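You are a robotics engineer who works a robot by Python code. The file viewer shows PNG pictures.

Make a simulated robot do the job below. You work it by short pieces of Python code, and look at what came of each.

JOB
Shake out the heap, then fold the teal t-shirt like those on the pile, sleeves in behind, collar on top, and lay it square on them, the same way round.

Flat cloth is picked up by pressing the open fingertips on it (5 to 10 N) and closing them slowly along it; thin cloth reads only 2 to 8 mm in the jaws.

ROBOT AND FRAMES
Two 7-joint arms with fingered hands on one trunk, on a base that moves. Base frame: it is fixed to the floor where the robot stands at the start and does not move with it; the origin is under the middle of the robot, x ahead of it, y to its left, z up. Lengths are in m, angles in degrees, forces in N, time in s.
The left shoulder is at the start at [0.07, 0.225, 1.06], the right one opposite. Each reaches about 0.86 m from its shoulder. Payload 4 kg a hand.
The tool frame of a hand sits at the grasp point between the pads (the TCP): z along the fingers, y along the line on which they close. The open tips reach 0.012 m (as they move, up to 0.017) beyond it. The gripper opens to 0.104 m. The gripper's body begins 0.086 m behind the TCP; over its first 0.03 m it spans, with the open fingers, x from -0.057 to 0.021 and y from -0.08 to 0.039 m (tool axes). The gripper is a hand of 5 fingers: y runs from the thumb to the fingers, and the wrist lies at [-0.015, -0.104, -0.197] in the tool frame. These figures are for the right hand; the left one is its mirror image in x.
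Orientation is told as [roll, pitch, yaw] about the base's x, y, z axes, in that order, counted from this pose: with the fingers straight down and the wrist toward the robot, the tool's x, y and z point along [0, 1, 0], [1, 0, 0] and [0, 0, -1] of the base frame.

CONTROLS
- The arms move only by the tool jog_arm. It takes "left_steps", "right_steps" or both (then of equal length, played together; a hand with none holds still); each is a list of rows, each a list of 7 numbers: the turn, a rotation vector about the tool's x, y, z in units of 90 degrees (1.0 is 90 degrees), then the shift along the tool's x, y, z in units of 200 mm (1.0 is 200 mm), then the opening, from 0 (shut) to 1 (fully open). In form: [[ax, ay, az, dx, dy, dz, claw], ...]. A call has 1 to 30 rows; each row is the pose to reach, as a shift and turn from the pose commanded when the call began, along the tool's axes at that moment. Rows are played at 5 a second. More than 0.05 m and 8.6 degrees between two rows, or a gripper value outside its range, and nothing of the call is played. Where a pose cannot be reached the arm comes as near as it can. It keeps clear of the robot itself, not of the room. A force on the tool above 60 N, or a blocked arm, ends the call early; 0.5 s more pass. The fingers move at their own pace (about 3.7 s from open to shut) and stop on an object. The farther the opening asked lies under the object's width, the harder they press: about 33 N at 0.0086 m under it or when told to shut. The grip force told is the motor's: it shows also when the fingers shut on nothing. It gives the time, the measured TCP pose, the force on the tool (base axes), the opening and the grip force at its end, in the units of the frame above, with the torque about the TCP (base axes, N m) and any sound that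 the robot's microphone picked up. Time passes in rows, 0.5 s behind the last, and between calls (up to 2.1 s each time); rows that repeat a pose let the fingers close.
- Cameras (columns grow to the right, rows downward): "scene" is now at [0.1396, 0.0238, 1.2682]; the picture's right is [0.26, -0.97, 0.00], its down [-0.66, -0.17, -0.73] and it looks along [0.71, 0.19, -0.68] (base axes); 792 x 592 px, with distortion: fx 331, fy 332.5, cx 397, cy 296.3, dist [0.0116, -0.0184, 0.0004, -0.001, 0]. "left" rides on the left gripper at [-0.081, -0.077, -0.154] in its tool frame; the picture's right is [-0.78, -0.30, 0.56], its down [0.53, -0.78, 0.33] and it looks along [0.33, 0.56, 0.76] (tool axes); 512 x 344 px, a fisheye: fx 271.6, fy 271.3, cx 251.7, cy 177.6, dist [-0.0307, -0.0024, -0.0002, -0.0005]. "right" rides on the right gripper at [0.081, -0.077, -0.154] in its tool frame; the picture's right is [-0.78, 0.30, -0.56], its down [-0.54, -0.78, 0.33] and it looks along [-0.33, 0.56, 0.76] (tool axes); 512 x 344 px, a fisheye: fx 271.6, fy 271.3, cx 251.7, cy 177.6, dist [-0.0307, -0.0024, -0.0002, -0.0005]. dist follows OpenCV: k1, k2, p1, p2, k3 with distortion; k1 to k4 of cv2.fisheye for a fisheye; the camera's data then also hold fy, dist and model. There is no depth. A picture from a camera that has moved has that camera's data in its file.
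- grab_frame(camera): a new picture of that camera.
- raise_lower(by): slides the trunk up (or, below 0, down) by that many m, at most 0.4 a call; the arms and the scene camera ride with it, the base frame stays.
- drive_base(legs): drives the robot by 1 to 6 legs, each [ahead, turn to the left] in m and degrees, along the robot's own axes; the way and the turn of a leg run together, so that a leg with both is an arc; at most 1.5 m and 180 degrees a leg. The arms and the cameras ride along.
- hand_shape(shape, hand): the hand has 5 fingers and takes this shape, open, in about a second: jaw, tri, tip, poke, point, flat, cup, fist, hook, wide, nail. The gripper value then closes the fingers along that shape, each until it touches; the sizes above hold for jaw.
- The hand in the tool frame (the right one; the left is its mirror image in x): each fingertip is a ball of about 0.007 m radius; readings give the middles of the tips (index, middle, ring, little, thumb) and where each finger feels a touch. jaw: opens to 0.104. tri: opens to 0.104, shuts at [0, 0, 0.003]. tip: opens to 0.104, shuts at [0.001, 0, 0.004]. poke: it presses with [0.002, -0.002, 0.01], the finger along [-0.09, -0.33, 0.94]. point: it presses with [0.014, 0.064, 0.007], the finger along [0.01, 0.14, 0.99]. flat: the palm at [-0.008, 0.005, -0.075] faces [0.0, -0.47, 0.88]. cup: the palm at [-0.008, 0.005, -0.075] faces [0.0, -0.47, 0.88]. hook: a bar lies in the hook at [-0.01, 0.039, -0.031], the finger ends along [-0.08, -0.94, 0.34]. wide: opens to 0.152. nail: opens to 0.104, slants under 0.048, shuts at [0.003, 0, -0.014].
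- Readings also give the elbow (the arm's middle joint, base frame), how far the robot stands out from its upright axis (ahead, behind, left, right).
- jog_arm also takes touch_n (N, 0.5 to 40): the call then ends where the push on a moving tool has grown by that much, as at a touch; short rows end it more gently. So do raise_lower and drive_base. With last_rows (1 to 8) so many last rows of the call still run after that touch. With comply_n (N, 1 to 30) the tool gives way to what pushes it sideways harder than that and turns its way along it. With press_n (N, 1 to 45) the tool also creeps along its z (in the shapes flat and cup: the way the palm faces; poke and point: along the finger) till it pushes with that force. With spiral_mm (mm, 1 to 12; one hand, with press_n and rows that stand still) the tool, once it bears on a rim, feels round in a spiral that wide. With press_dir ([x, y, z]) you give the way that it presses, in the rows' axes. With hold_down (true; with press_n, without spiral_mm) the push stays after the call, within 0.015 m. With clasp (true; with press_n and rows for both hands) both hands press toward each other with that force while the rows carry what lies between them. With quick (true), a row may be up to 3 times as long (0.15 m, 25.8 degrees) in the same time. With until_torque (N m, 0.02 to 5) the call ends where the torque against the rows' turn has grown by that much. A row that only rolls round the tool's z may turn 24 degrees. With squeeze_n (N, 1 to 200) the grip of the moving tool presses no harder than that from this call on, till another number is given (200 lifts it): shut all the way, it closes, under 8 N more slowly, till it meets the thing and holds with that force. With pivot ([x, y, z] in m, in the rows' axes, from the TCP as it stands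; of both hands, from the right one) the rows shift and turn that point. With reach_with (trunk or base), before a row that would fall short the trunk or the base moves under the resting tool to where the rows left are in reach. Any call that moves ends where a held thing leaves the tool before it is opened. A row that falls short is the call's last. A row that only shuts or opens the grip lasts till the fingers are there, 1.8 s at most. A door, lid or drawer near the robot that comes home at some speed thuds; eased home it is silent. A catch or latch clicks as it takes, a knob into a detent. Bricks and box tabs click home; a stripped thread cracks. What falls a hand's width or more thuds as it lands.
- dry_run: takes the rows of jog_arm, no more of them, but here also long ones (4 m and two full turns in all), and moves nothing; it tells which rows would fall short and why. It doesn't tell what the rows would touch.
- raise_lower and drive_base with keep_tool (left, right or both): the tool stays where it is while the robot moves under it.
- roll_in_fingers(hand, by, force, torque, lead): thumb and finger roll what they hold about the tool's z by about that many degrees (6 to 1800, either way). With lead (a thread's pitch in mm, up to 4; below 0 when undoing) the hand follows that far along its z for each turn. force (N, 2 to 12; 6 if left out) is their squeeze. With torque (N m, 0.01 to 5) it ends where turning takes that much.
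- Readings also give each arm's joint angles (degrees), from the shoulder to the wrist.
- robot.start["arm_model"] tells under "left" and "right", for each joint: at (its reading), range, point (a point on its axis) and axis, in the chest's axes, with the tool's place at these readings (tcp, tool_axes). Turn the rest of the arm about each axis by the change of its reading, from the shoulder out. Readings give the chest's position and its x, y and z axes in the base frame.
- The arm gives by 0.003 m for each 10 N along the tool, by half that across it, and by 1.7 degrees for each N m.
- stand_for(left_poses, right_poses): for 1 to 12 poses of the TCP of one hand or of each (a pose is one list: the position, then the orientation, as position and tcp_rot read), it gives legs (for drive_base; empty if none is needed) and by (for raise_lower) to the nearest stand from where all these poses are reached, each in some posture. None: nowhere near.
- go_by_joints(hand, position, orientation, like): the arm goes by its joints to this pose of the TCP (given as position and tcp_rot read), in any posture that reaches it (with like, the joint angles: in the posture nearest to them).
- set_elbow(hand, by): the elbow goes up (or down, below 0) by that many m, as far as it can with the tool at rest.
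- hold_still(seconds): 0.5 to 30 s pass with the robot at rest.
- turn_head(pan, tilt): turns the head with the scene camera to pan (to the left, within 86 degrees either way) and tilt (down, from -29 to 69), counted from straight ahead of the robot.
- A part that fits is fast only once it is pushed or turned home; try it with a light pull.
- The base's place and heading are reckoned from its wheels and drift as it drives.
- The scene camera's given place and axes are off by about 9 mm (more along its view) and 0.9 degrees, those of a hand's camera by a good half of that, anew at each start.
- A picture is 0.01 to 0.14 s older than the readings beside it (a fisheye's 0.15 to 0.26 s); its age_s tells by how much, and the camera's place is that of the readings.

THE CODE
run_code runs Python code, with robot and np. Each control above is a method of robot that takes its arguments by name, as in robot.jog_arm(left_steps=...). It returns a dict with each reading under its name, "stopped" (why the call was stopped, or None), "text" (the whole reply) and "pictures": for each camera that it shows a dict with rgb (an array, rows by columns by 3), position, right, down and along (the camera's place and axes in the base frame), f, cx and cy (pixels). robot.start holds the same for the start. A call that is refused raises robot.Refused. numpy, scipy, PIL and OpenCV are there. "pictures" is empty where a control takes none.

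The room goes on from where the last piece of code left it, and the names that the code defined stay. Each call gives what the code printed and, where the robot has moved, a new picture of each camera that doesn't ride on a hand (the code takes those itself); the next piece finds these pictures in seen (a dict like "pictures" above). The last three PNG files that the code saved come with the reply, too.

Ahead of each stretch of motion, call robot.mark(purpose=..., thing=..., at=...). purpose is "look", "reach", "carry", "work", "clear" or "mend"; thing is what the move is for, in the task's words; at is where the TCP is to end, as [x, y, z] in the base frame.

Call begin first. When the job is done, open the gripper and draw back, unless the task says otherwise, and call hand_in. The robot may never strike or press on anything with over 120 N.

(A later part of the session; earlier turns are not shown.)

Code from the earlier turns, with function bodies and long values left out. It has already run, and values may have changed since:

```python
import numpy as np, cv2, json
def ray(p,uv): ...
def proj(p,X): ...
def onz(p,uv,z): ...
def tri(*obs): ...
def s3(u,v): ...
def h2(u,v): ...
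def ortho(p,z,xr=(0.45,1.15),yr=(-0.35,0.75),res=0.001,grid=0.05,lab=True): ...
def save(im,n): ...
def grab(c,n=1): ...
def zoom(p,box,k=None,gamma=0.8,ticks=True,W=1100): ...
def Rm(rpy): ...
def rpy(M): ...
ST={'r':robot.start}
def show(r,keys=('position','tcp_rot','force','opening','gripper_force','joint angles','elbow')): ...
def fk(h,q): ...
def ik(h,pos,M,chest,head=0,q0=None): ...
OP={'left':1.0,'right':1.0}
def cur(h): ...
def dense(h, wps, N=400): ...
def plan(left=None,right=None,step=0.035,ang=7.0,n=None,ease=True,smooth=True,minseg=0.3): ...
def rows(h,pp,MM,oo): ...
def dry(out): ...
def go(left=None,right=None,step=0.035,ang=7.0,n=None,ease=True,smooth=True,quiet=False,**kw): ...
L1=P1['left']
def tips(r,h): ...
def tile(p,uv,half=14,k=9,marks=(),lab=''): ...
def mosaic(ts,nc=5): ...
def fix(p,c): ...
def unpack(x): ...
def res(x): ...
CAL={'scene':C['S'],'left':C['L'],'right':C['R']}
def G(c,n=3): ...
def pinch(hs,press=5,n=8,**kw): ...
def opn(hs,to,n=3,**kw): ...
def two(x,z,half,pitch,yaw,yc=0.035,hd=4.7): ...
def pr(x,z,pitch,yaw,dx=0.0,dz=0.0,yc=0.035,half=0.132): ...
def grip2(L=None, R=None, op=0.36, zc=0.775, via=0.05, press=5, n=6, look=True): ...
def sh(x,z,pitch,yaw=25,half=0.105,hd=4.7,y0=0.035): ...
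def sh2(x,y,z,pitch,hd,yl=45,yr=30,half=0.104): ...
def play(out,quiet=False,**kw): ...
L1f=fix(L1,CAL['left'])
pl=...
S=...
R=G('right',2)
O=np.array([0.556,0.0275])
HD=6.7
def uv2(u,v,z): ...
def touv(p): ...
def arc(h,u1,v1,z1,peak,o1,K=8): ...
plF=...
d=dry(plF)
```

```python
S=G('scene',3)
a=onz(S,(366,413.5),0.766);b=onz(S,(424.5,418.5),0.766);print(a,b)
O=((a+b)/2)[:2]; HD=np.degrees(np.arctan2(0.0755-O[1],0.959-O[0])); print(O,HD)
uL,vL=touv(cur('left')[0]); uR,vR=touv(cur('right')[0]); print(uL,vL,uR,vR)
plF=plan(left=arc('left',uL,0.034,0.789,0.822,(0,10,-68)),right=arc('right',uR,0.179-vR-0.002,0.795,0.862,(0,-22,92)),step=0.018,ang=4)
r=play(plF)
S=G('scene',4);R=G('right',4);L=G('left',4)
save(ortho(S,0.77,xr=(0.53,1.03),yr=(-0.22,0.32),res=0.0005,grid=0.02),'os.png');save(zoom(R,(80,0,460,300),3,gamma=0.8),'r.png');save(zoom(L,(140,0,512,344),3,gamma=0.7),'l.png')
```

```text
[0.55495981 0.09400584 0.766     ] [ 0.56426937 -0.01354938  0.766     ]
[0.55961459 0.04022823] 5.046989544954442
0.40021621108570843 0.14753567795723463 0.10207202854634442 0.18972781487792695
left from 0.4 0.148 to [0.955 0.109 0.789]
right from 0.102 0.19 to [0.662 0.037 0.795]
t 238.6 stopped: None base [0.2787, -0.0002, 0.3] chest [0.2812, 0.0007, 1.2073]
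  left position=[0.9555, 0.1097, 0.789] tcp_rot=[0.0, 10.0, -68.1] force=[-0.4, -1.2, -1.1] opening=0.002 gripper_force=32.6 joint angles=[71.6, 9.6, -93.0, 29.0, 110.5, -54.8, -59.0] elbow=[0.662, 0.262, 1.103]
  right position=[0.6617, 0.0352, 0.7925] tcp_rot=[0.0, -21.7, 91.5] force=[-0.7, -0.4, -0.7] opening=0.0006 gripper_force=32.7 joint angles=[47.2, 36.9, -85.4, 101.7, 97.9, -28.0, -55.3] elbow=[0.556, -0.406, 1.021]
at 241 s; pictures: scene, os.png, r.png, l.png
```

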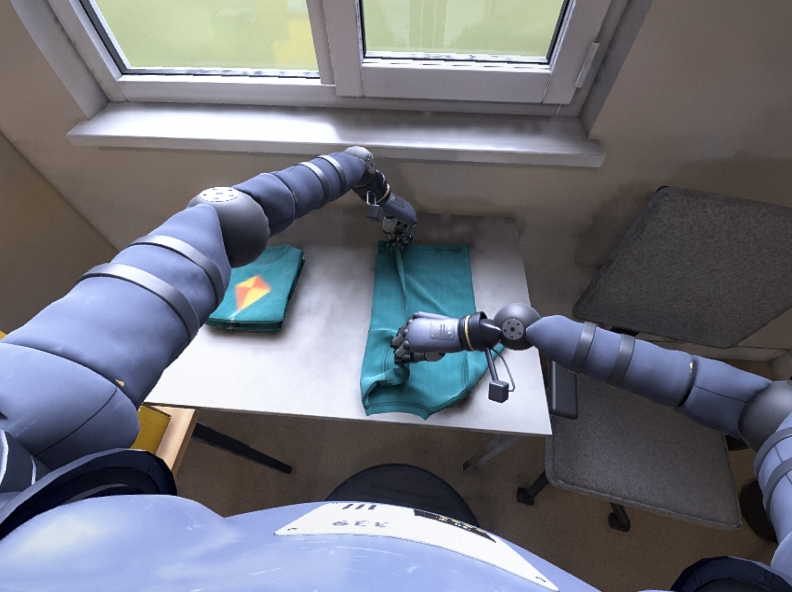

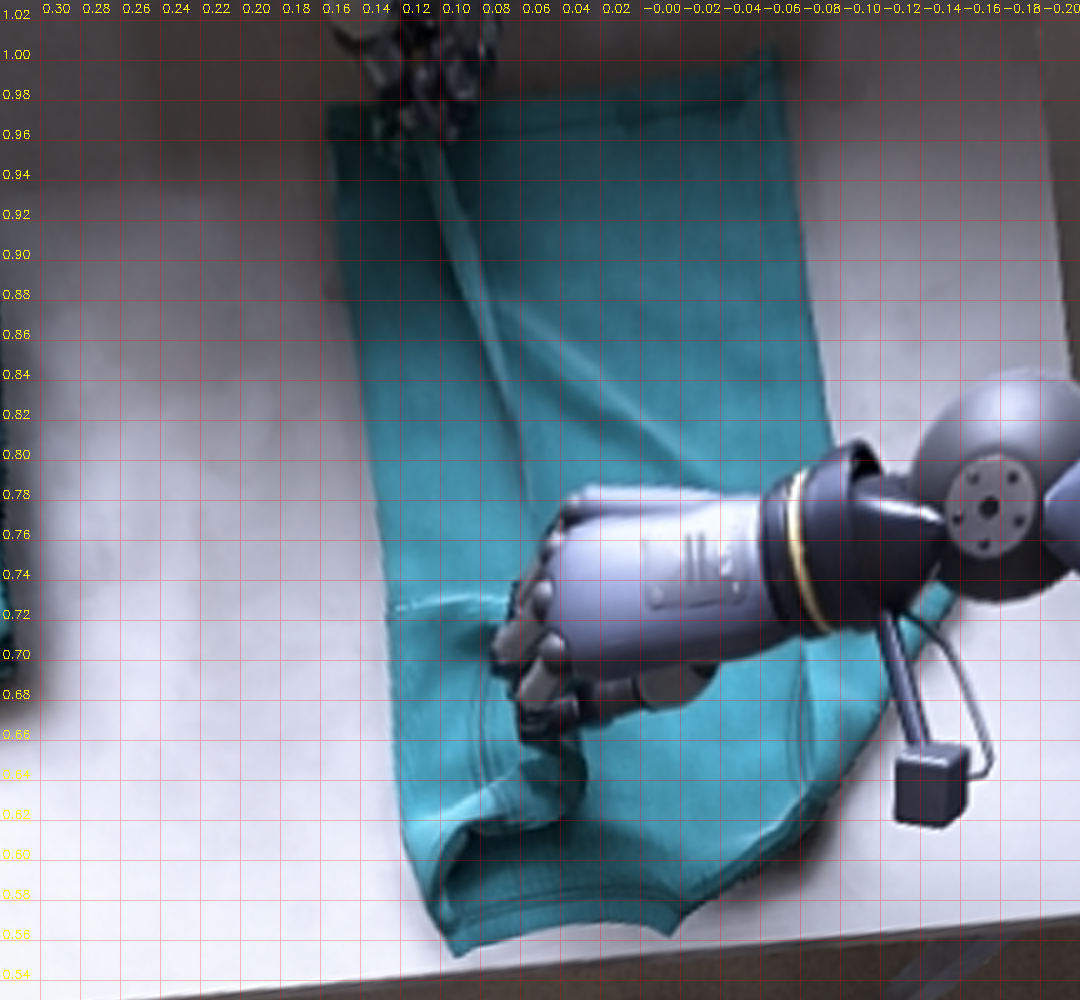

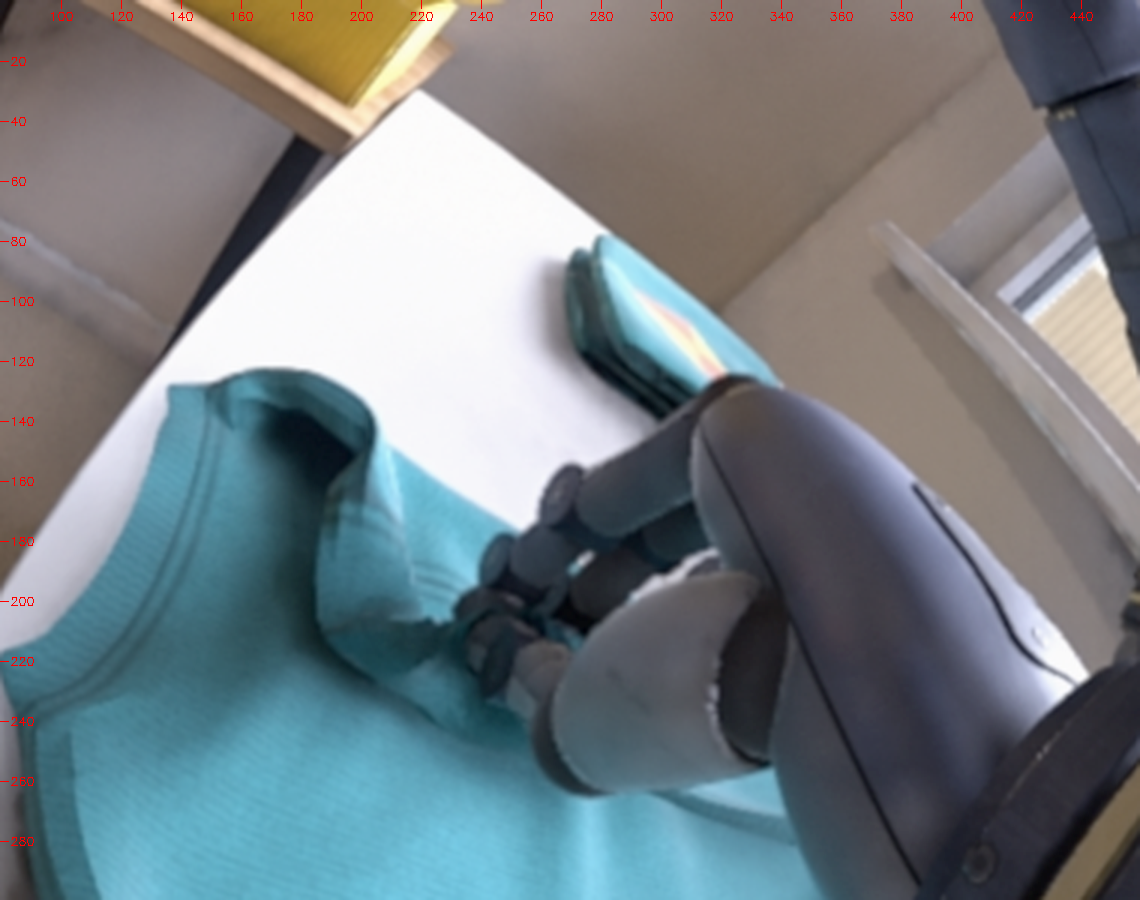

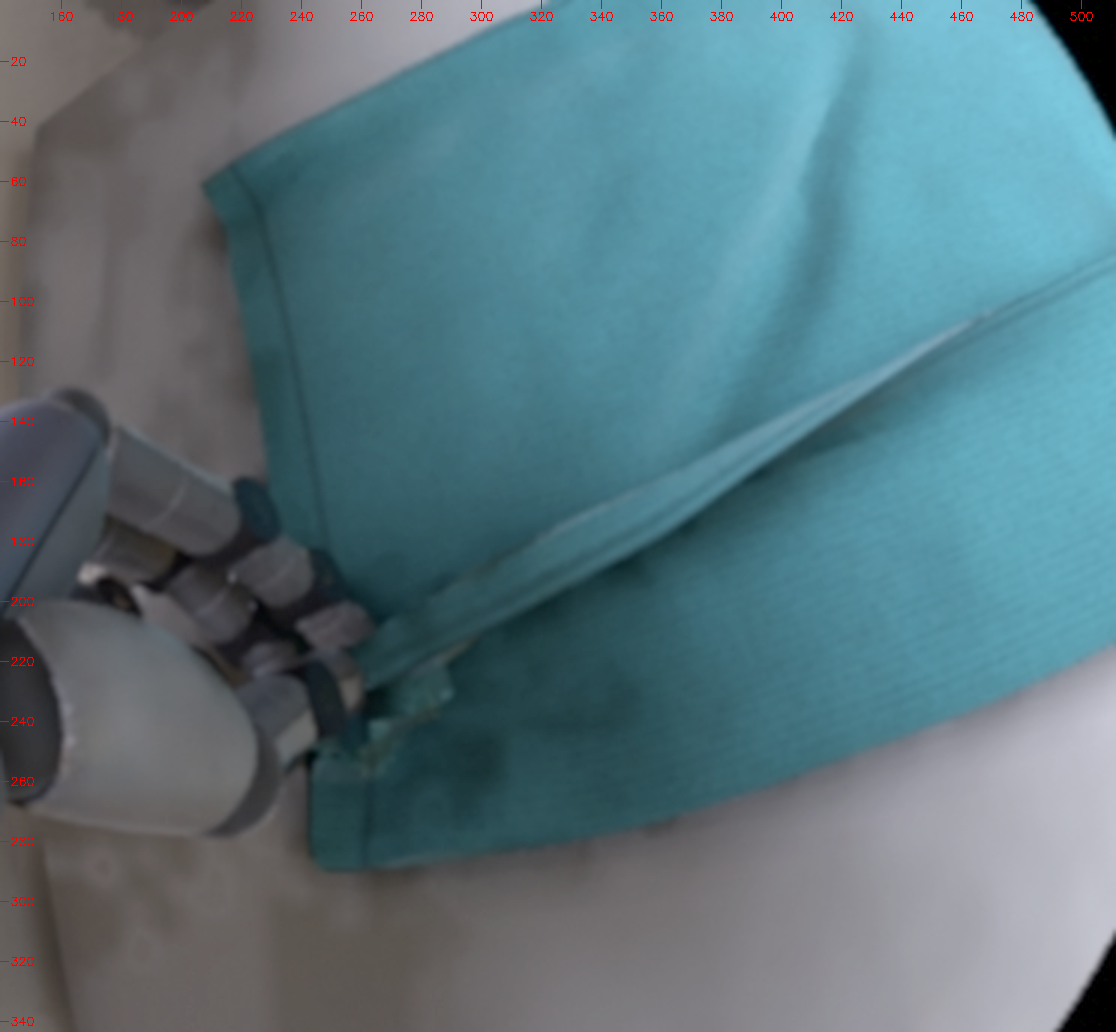

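```python
pL=cur('left')[0];pR=cur('right')[0]
robot.mark(purpose='work',thing='left side of the teal t-shirt: set the fold',at=(pL+[0,0.013,0]).tolist())
go(left=[(pL+[-0.001,0.013,-0.001],None,0)],right=[(pR+[-0.014,0.012,0.0],None,0)],step=0.007,quiet=True)
robot.mark(purpose='clear',thing='left side of the teal t-shirt',at=(pL+[0,0.013,0.06]).tolist())
opn(['left','right'],0.25,n=1)
pL=cur('left')[0];pR=cur('right')[0]
robot.mark(purpose='reach',thing='right sleeve and hem corner of the teal t-shirt',at=[0.74,-0.17,0.88])
pl=plan(left=[(pL+[-0.005,0,0.055],(0,6,-68),0.3),((0.92,0.03,0.885),(0,-3,-62),0.33)],right=[(pR+[0,-0.012,0.055],(0,-18,92),0.3),((0.715,-0.175,0.885),(0,0,80),0.33)])
d=dry(pl); r=play(pl)
S=G('scene',4);R=G('right',4);L=G('left',4)
save(ortho(S,0.77,xr=(0.53,1.03),yr=(-0.22,0.32),res=0.0005,grid=0.02),'os.png');save(zoom(R,(60,0,440,330),3,gamma=0.8),'r.png');save(zoom(L,(140,0,512,344),3,gamma=0.7),'l.png')
```

```text
dry 11 rows: every row is in reach
left fingertips at the last pose, as now bent (base frame): [[0.924, 0.009, 0.882], [0.939, 0.017, 0.882], [0.954, 0.025, 0.885], [0.967, 0.03, 0.898], [0.91, 0.048, 0.881]]
right fingertips at the last pose, as now bent (base frame): [[0.713, -0.154, 0.88], [0.73, -0.157, 0.881], [0.746, -0.16, 0.885], [0.761, -0.159, 0.897], [0.712, -0.195, 0.881]]
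t 246.9 stopped: None base [0.2787, -0.0002, 0.3] chest [0.2815, 0.0008, 1.2079]
  left position=[0.9195, 0.0292, 0.8841] tcp_rot=[-0.2, -2.8, -62.1] force=[2.3, 0.7, -0.7] opening=0.0344 gripper_force=0.2 joint angles=[80.0, 23.3, -97.3, 68.3, 102.2, -38.8, -25.6] elbow=[0.656, 0.339, 1.152]
  right position=[0.716, -0.1746, 0.8849] tcp_rot=[-0.1, -0.2, 80.4] force=[1.0, 2.5, 1.3] opening=0.0332 gripper_force=0.1 joint angles=[66.5, 62.6, -84.9, 113.1, 96.6, -48.5, -39.2] elbow=[0.509, -0.507, 1.142]
at 247 s; pictures: scene, os.png, r.png, l.png
```

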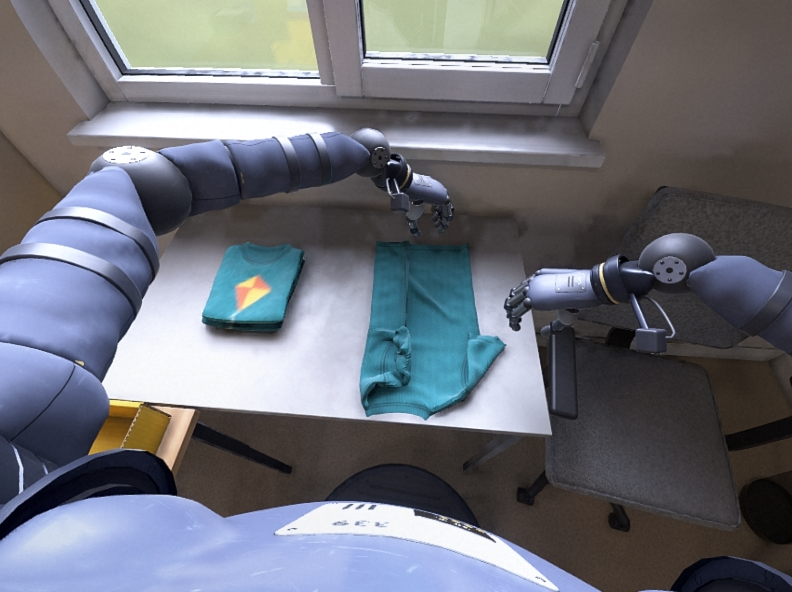

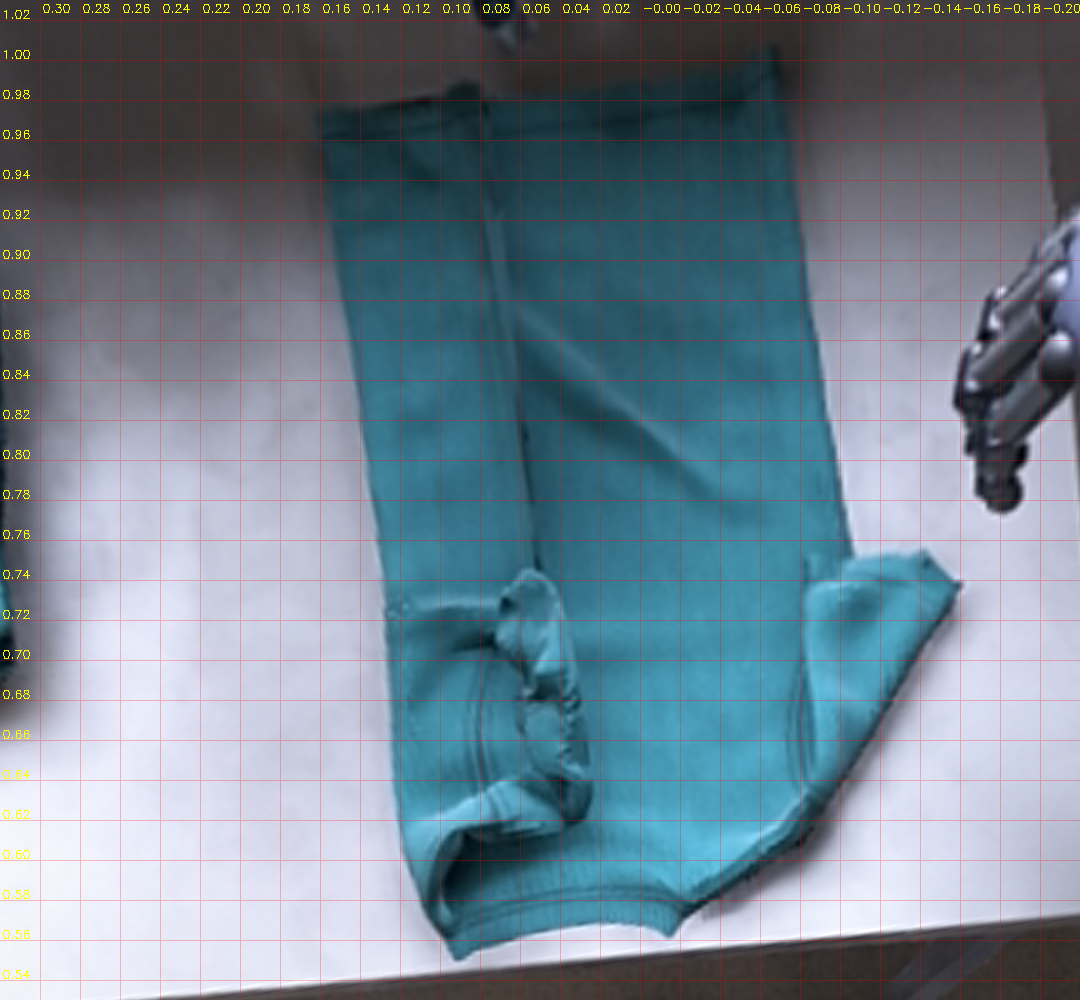

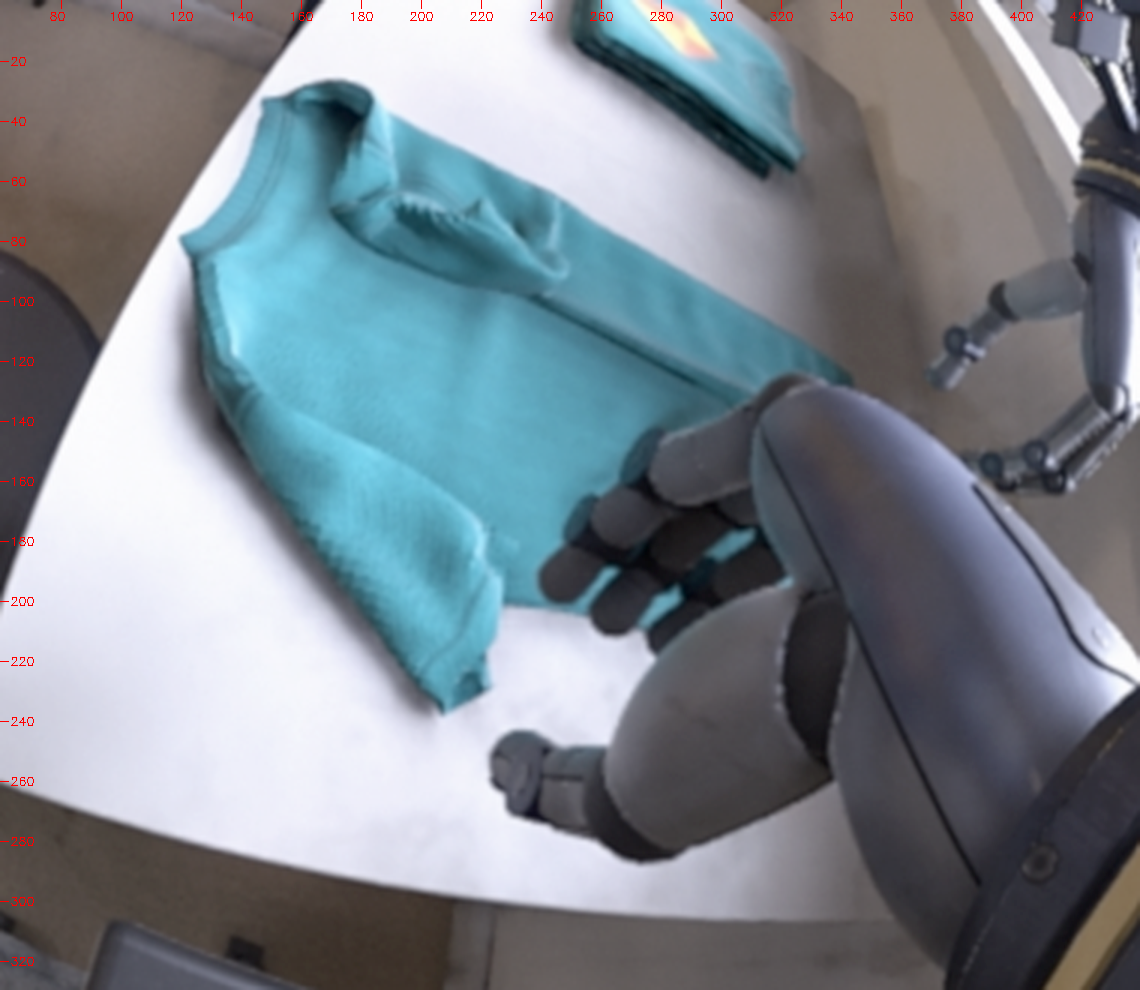

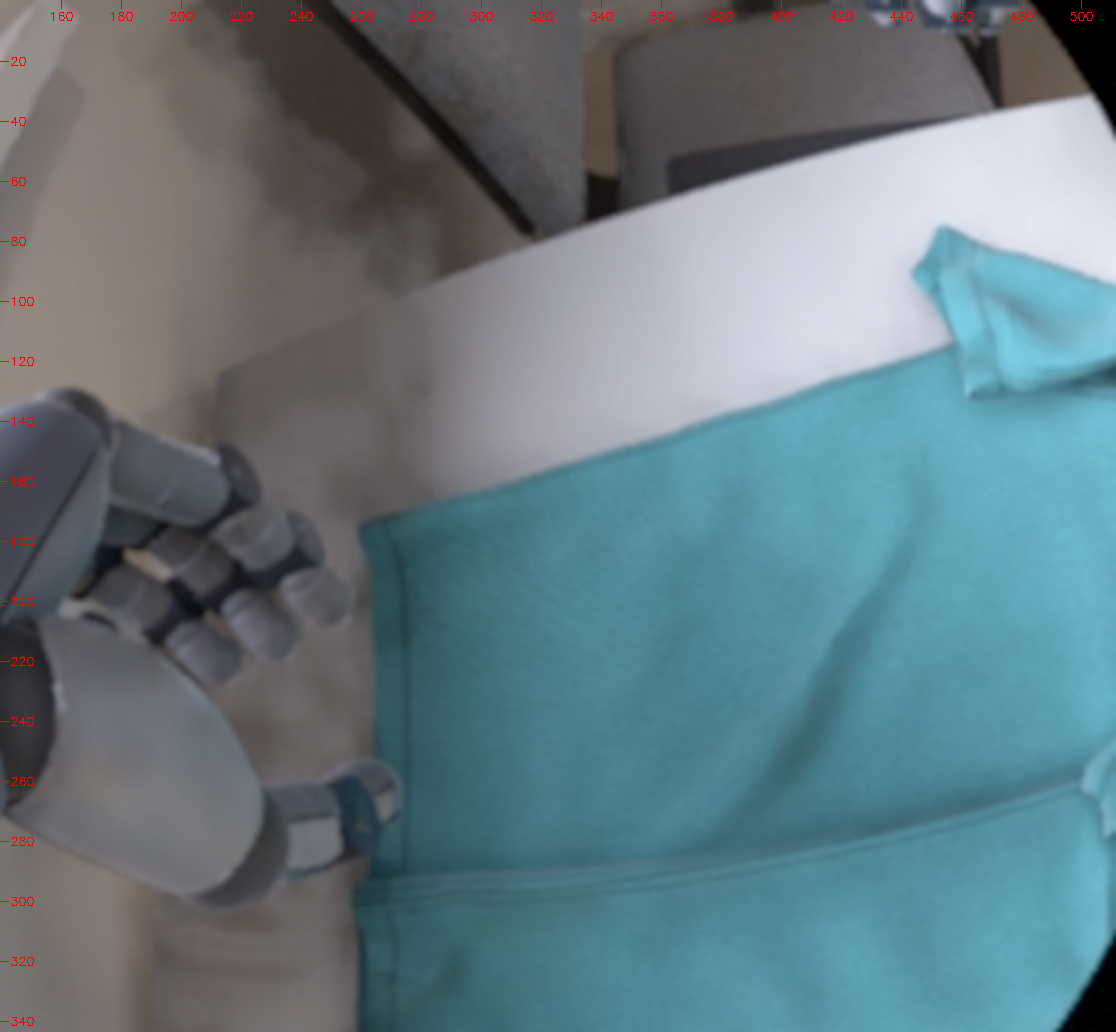

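```python
print('hem R',tri((L,(259,174)),(S,(467.5,244))),'tip',tri((R,(207,237)),(L,(455,75)),(S,(505,345))),'tip2',tri((R,(223,229)),(L,(443,91))))
print('side',onz(L,(300,163),0.766),onz(L,(280,168),0.766))
robot.mark(purpose='reach',thing='right sleeve and hem corner of the teal t-shirt',at=[0.968,-0.066,0.775])
r=robot.raise_lower(by=-0.06); show(r)
d=dry(plan(left=[((0.966,-0.066,0.82),(0,0,-66),0.35),((0.966,-0.066,0.768),(0,0,-66),0.35)],right=[((0.727,-0.147,0.82),(0,0,85),0.35),((0.727,-0.147,0.768),(0,0,85),0.35)]))
```

```text
hem R (array([ 0.9962, -0.0675,  0.7785]), array([0.0012, 0.0012])) tip (array([ 0.7346, -0.16  ,  0.7717]), array([0.0013, 0.0009, 0.0016])) tip2 (array([ 0.7552, -0.1438,  0.7653]), array([0.0011, 0.0011]))
side [ 0.94690866 -0.08078706  0.766     ] [ 0.97508944 -0.07849966  0.766     ]
t 248.2 stopped: None base [0.2787, -0.0002, 0.3] chest [0.2811, 0.0006, 1.1455]
  left position=[0.9198, 0.0294, 0.8251] tcp_rot=[-0.1, -2.8, -62.0] force=[1.3, 0.4, -0.3] opening=0.0344 gripper_force=0.2 joint angles=[80.7, 23.4, -97.9, 68.4, 102.8, -38.7, -25.6] elbow=[0.657, 0.34, 1.092]
  right position=[0.7153, -0.1749, 0.8259] tcp_rot=[-0.1, -0.2, 80.4] force=[2.2, 1.3, -0.3] opening=0.0332 gripper_force=0.0 joint angles=[67.4, 62.8, -85.3, 113.4, 96.9, -48.5, -39.0] elbow=[0.509, -0.508, 1.082]
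dry 6 rows: every row is in reach
left fingertips at the last pose, as now bent (base frame): [[0.971, -0.09, 0.764], [0.986, -0.083, 0.764], [1.002, -0.077, 0.767], [1.016, -0.073, 0.78], [0.957, -0.042, 0.765]]
right fingertips at the last pose, as now bent (base frame): [[0.723, -0.122, 0.763], [0.74, -0.124, 0.763], [0.757, -0.125, 0.767], [0.772, -0.124, 0.779], [0.726, -0.172, 0.764]]
at 248 s; pictures: scene
```

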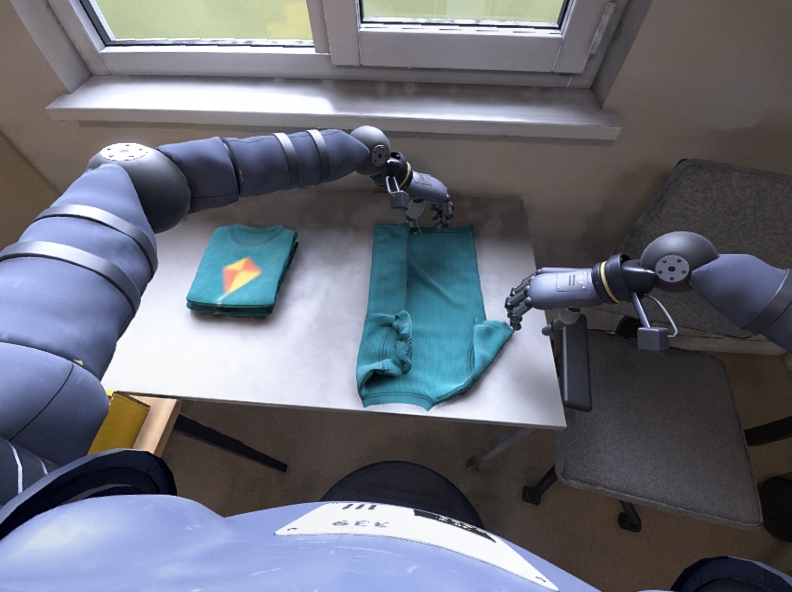

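```python
def pinch2(sh,press=5,n=6):
    # sh: {hand: shift along the tool's y while closing}
    a={h+'_steps':[[0,0,0,0,s*min(1,(i+1)/n)/0.2,0,float(OP[h]*max(0,1-(i+1)/n))] for i in range(n+1)] for h,s in sh.items()}
    r=robot.jog_arm(**a,press_n=press)
    for h in sh: OP[h]=0.
    show(r); return r
r=grip2((0.968,-0.072,-68),(0.728,-0.153,75),op=0.35,via=0.04)
R=G('right',2);L=G('left',2)
save(np.hstack([zoom(L,(160,120,360,310),3,gamma=0.6),zoom(R,(150,120,350,310),3,gamma=0.8)]),'a.png')
robot.mark(purpose='work',thing='right side and sleeve of the teal t-shirt: fold in',at=[0.965,0.015,0.79])
r=pinch2({'left':-0.009,'right':0.007})
R=G('right',2);L=G('left',2);S=G('scene',3)
save(np.hstack([zoom(L,(160,120,360,310),3,gamma=0.6),zoom(R,(150,120,350,310),3,gamma=0.8)]),'b.png')
save(ortho(S,0.77,xr=(0.53,1.03),yr=(-0.22,0.32),res=0.0005,grid=0.02),'os.png')
```

```text
left [0.9652, -0.0712, 0.7842] [0.8, -0.1, 1.2]
right [0.7285, -0.1523, 0.7818] [1.7, 0.9, 1.6]
t 253.1 stopped: None base [0.2787, -0.0002, 0.3] chest [0.2815, 0.0006, 1.1473]
  left position=[0.965, -0.0682, 0.7833] tcp_rot=[0.1, -0.2, -67.8] force=[0.2, -1.6, -0.6] opening=0.0152 gripper_force=5.7 joint angles=[74.0, -17.0, -77.8, 1.1, 107.1, -54.0, -64.7] elbow=[0.65, 0.112, 1.066]
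  right position=[0.7295, -0.1483, 0.7801] tcp_rot=[0.0, -0.1, 75.0] force=[1.4, 0.7, 1.5] opening=0.014 gripper_force=8.6 joint angles=[63.4, 56.6, -87.9, 109.2, 87.0, -42.0, -29.5] elbow=[0.53, -0.488, 1.059]
at 254 s; pictures: scene, a.png, b.png, os.png
```

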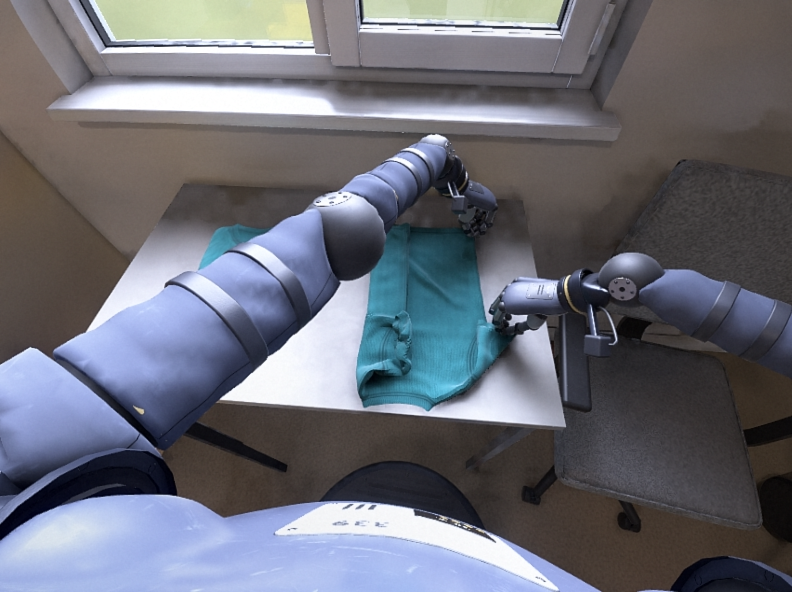

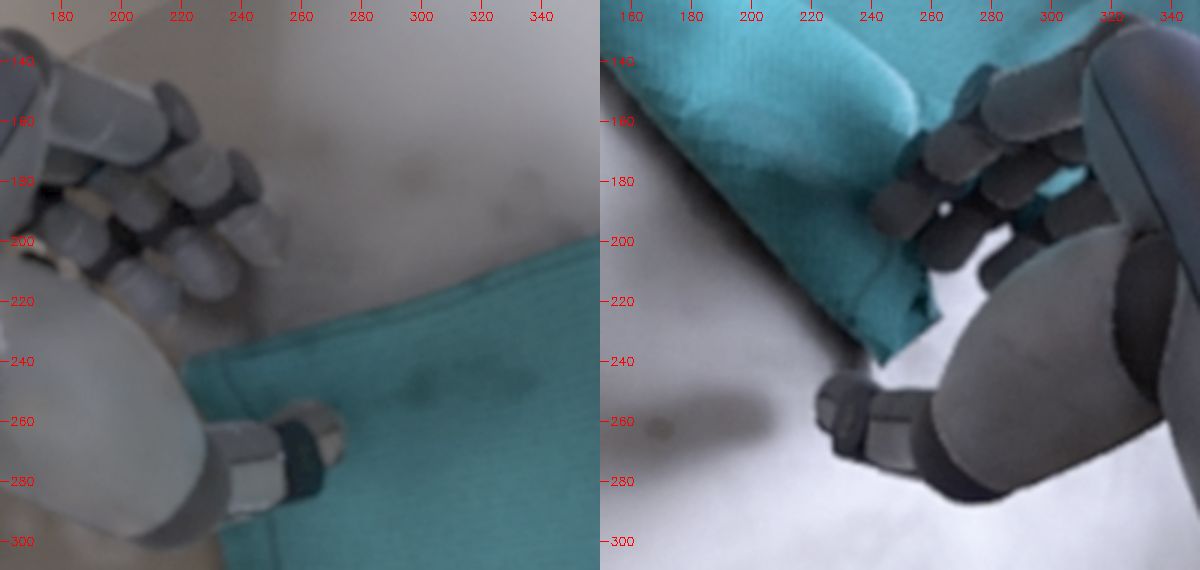

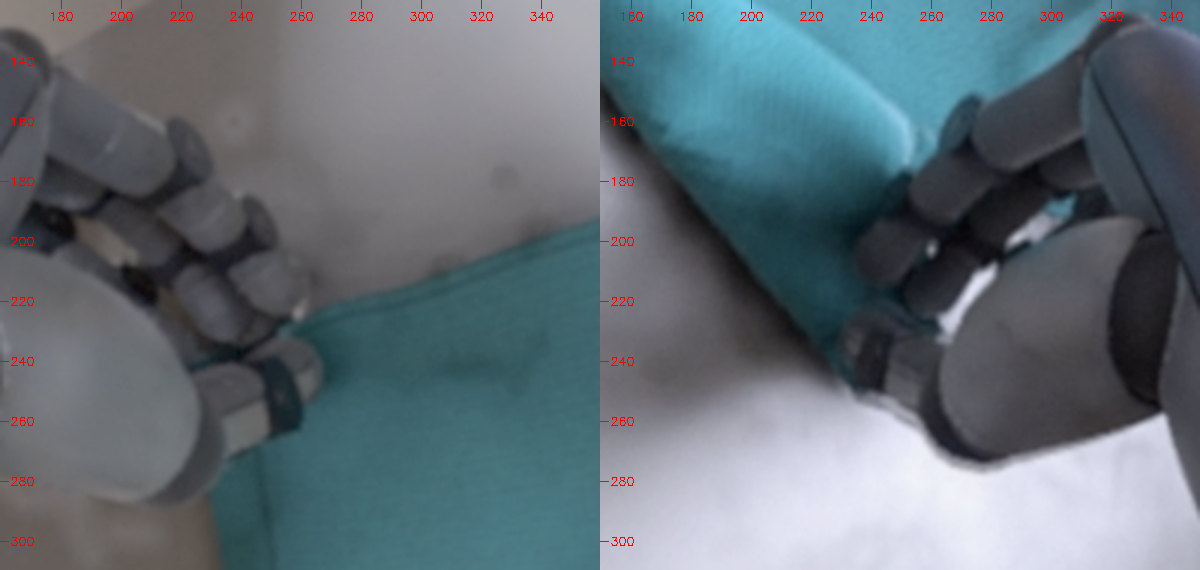

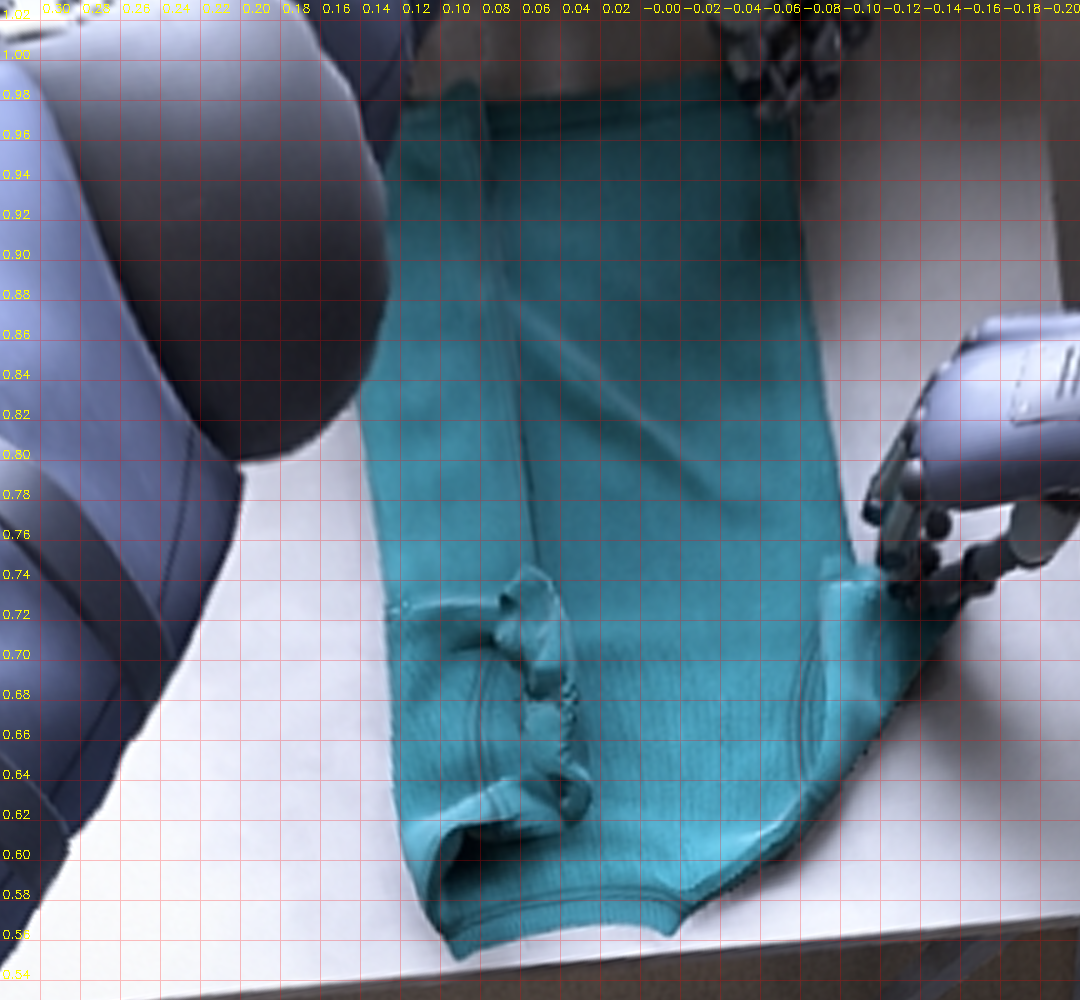

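```python
robot.mark(purpose='mend',thing='right sleeve and hem corner of the teal t-shirt',at=[0.962,-0.072,0.775])
OP['left']=OP['right']=0.15
go(left=[((0.955,-0.068,0.805),(0,0,-58),0.36)],right=[((0.728,-0.153,0.80),(0,0,75),0.36)],n=4,quiet=True)
r=robot.raise_lower(by=-0.05,keep_tool='both'); show(r)
d=dry(plan(left=[((0.965,-0.072,0.79),(0,0,-58),0.36),((0.965,-0.072,0.76),(0,0,-58),0.36)]))
print(ik('left',(0.965,-0.072,0.77),Rm((0,0,-58)),np.array(r['chest position']),0.3,np.array(r['left_joint angles'])))
```

```text
t 256.4 stopped: None base [0.2787, -0.0002, 0.3] chest [0.2813, 0.0006, 1.0991]
  left position=[0.9534, -0.0673, 0.8057] tcp_rot=[0.0, 0.2, -58.0] force=[0.3, -1.0, -1.6] opening=0.0378 gripper_force=0.1 joint angles=[80.1, 3.8, -89.6, 47.6, 94.1, -47.8, -18.8] elbow=[0.676, 0.228, 1.043]
  right position=[0.7285, -0.153, 0.8001] tcp_rot=[0.0, -0.2, 75.0] force=[0.4, -0.3, 0.0] opening=0.0372 gripper_force=0.0 joint angles=[70.0, 60.0, -84.7, 114.7, 91.7, -48.8, -26.5] elbow=[0.524, -0.499, 1.039]
dry 2 rows: every row is in reach
left fingertips at the last pose, as now bent (base frame): [[0.974, -0.097, 0.755], [0.988, -0.088, 0.755], [1.002, -0.079, 0.759], [1.015, -0.073, 0.771], [0.951, -0.049, 0.756]]
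(array([ 76.,  -2., -88.,  36.,  96., -46., -28.]), np.float64(0.0), np.float64(0.0), array([0.67 , 0.198, 1.022]))
at 256 s; pictures: scene
```

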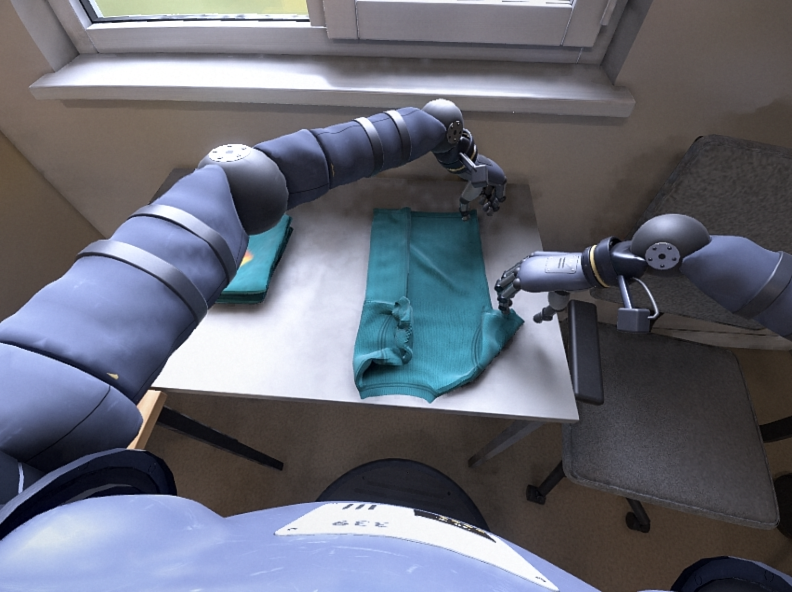

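```python
S=G('scene',2); print('tip',onz(S,(524,321),0.771))
go(left=[((0.967,-0.071,0.788),(0,0,-62),0.35)],right=[((0.728,-0.153,0.788),(0,0,75),0.35)],n=2,quiet=True)
r=go(left=[((0.967,-0.071,0.765),None,0.35)],right=[((0.728,-0.153,0.765),None,0.35)],step=0.006,ease=False,touch_n=6,quiet=True)
r=robot.jog_arm(left_steps=[[0,0,0,0,0,0,0.35]]*2,right_steps=[[0,0,0,0,0,0,0.35]]*2,press_n=6); show(r)
if max(r['left_position'][2],r['right_position'][2])<0.778:
    robot.mark(purpose='work',thing='right side and sleeve of the teal t-shirt: fold in',at=[0.965,0.015,0.79])
    r=pinch2({'left':-0.009,'right':0.007})
R=G('right',2);L=G('left',2);S=G('scene',3)
save(np.hstack([zoom(L,(160,120,360,310),3,gamma=0.6),zoom(R,(150,120,350,310),3,gamma=0.8)]),'b.png')
save(ortho(S,0.77,xr=(0.53,1.03),yr=(-0.22,0.32),res=0.0005,grid=0.02),'os.png')
```

```text
tip [ 0.73181693 -0.163394    0.771     ]
t 260.1 stopped: None base [0.2787, -0.0002, 0.3] chest [0.2806, 0.0007, 1.0991]
  left position=[0.967, -0.0709, 0.7734] tcp_rot=[0.3, -0.3, -62.2] force=[0.0, 0.5, 5.6] opening=0.0356 gripper_force=0.1 joint angles=[75.8, -3.0, -84.4, 32.2, 98.1, -49.0, -36.2] elbow=[0.67, 0.19, 1.021]
  right position=[0.7277, -0.153, 0.7751] tcp_rot=[-0.2, 0.1, 75.0] force=[0.7, 1.1, 4.0] opening=0.0366 gripper_force=0.1 joint angles=[67.2, 59.1, -85.6, 113.2, 89.3, -46.6, -27.5] elbow=[0.525, -0.497, 1.028]
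t 262.1 stopped: None base [0.2787, -0.0002, 0.2] chest [0.2807, 0.0007, 1.0991]
  left position=[0.9631, -0.063, 0.774] tcp_rot=[0.3, -0.4, -62.1] force=[2.2, -2.5, 4.7] opening=0.0 gripper_force=16.5 joint angles=[75.7, 0.0, -84.9, 37.1, 97.0, -48.6, -33.7] elbow=[0.671, 0.207, 1.02]
  right position=[0.7304, -0.1464, 0.774] tcp_rot=[-0.3, 0.1, 74.9] force=[2.6, 0.8, 5.4] opening=0.0072 gripper_force=32.9 joint angles=[67.2, 57.8, -85.6, 112.7, 88.3, -46.6, -26.2] elbow=[0.531, -0.492, 1.026]
at 264 s; pictures: scene, b.png, os.png
```

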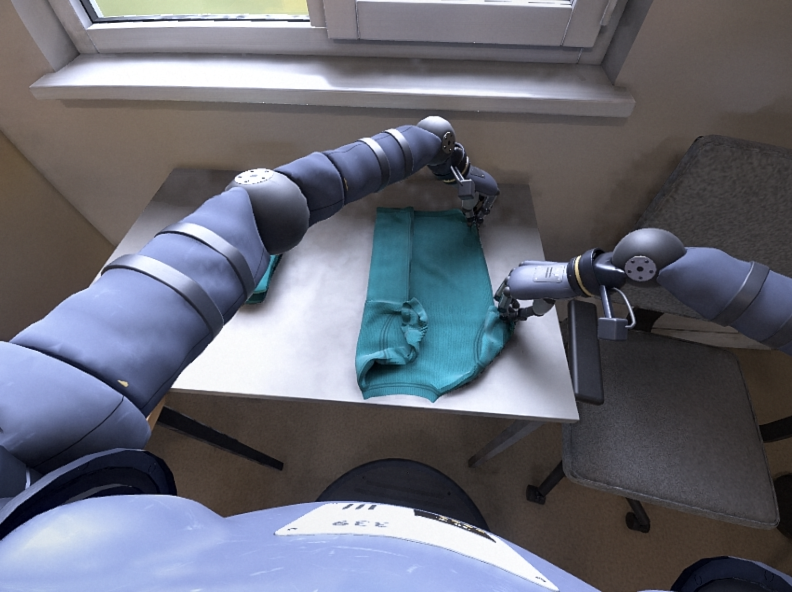

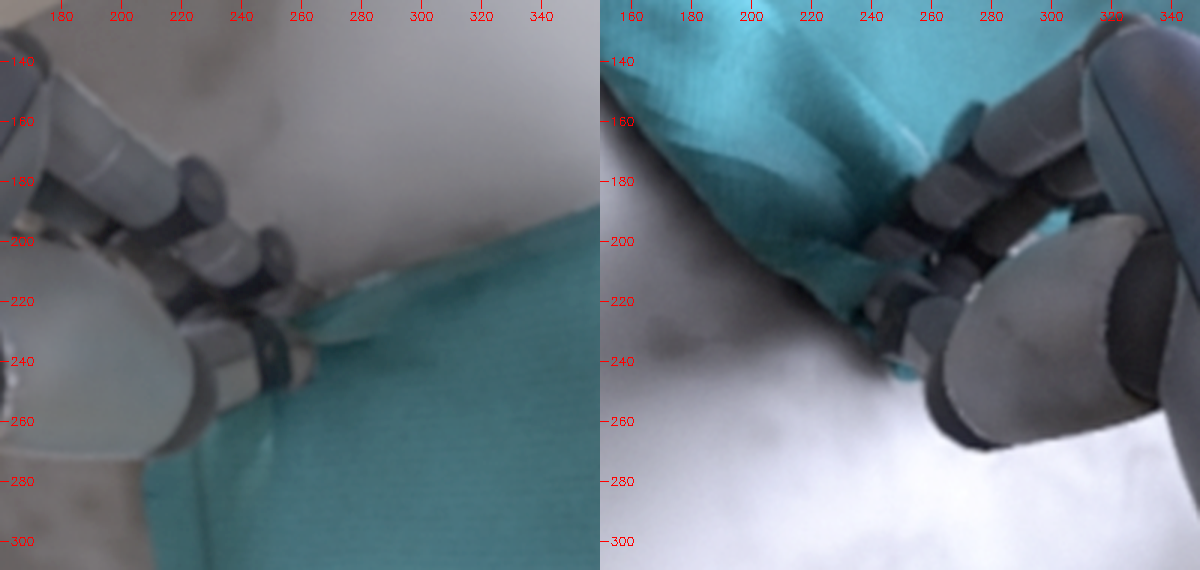

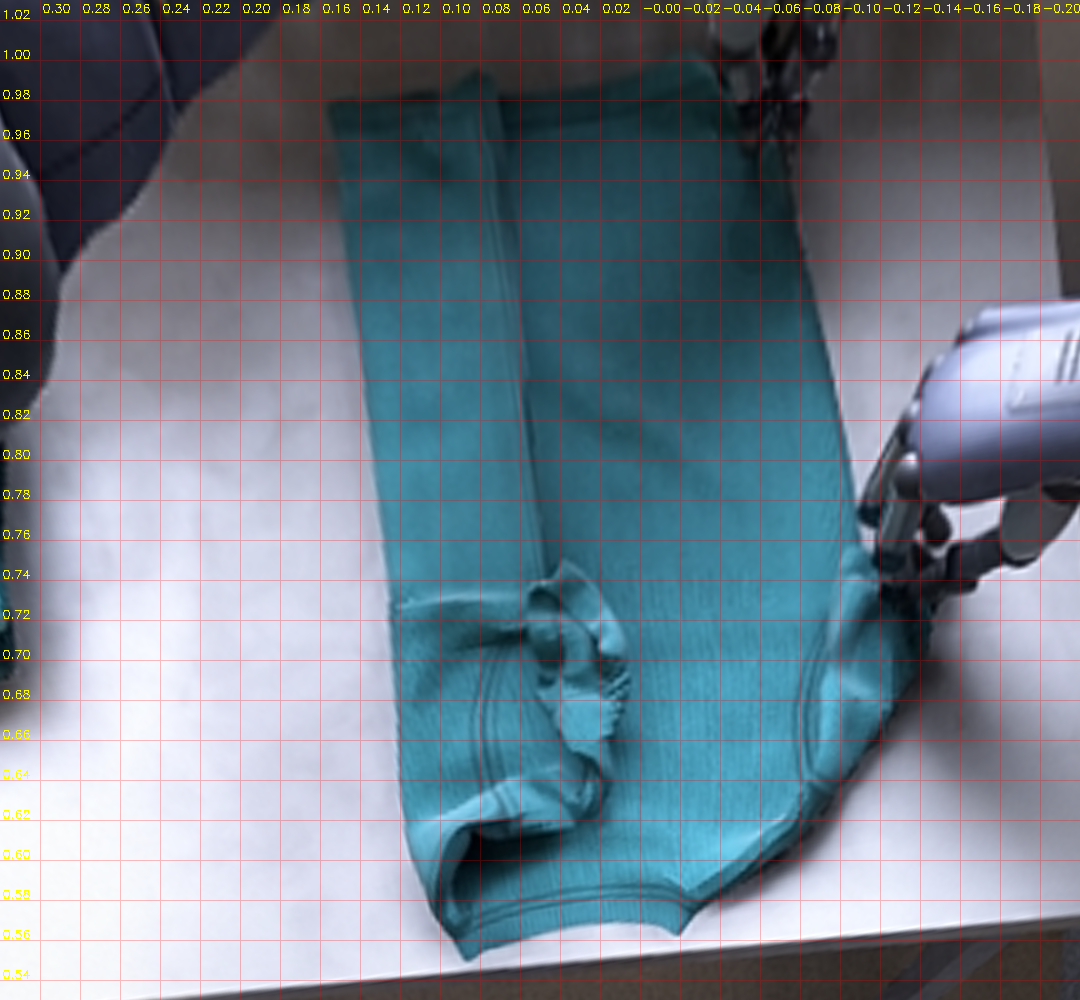

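```python
O=np.array([0.76,0.044]); HD=6.7; O=O-0.205*np.array([np.cos(np.radians(HD)),np.sin(np.radians(HD))])
pL=cur('left')[0];pR=cur('right')[0]
r=go(left=[(pL+[0,0.006,0.028],None,0)],right=[(pR+[0,0.008,0.04],None,0)],step=0.014)
print(r['left_fingertips'])
R=G('right',2);L=G('left',2)
save(np.hstack([zoom(L,(160,120,360,310),3,gamma=0.6),zoom(R,(150,120,350,310),3,gamma=0.8)]),'b.png')
print(touv(cur('left')[0]),touv(cur('right')[0]))
```

```text
t 265.2 stopped: None base [0.2787, -0.0002, 0.3] chest [0.2814, 0.0007, 1.099]
  left position=[0.9633, -0.0564, 0.7988] tcp_rot=[0.2, -0.4, -62.2] force=[0.6, -0.5, -2.2] opening=0.0 gripper_force=32.8 joint angles=[77.8, 2.6, -84.5, 41.5, 96.1, -50.5, -30.7] elbow=[0.674, 0.222, 1.031]
  right position=[0.7303, -0.138, 0.8124] tcp_rot=[-0.2, 0.3, 75.0] force=[1.8, 1.6, -1.7] opening=0.0006 gripper_force=32.9 joint angles=[70.8, 57.7, -83.2, 115.3, 89.7, -51.0, -22.4] elbow=[0.536, -0.492, 1.038]
[[-0.0071, 0.005, 0.0049], [0.0087, 0.003, 0.0051], [0.0272, -0.0017, 0.0009], [0.043, 0.0008, -0.0122], [-0.0012, -0.005, 0.0041]]
(np.float64(0.39519785104640126), np.float64(-0.12343349406595844)) (np.float64(0.15426875755662828), np.float64(-0.1772919373241543))
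at 265 s; pictures: scene, b.png
```

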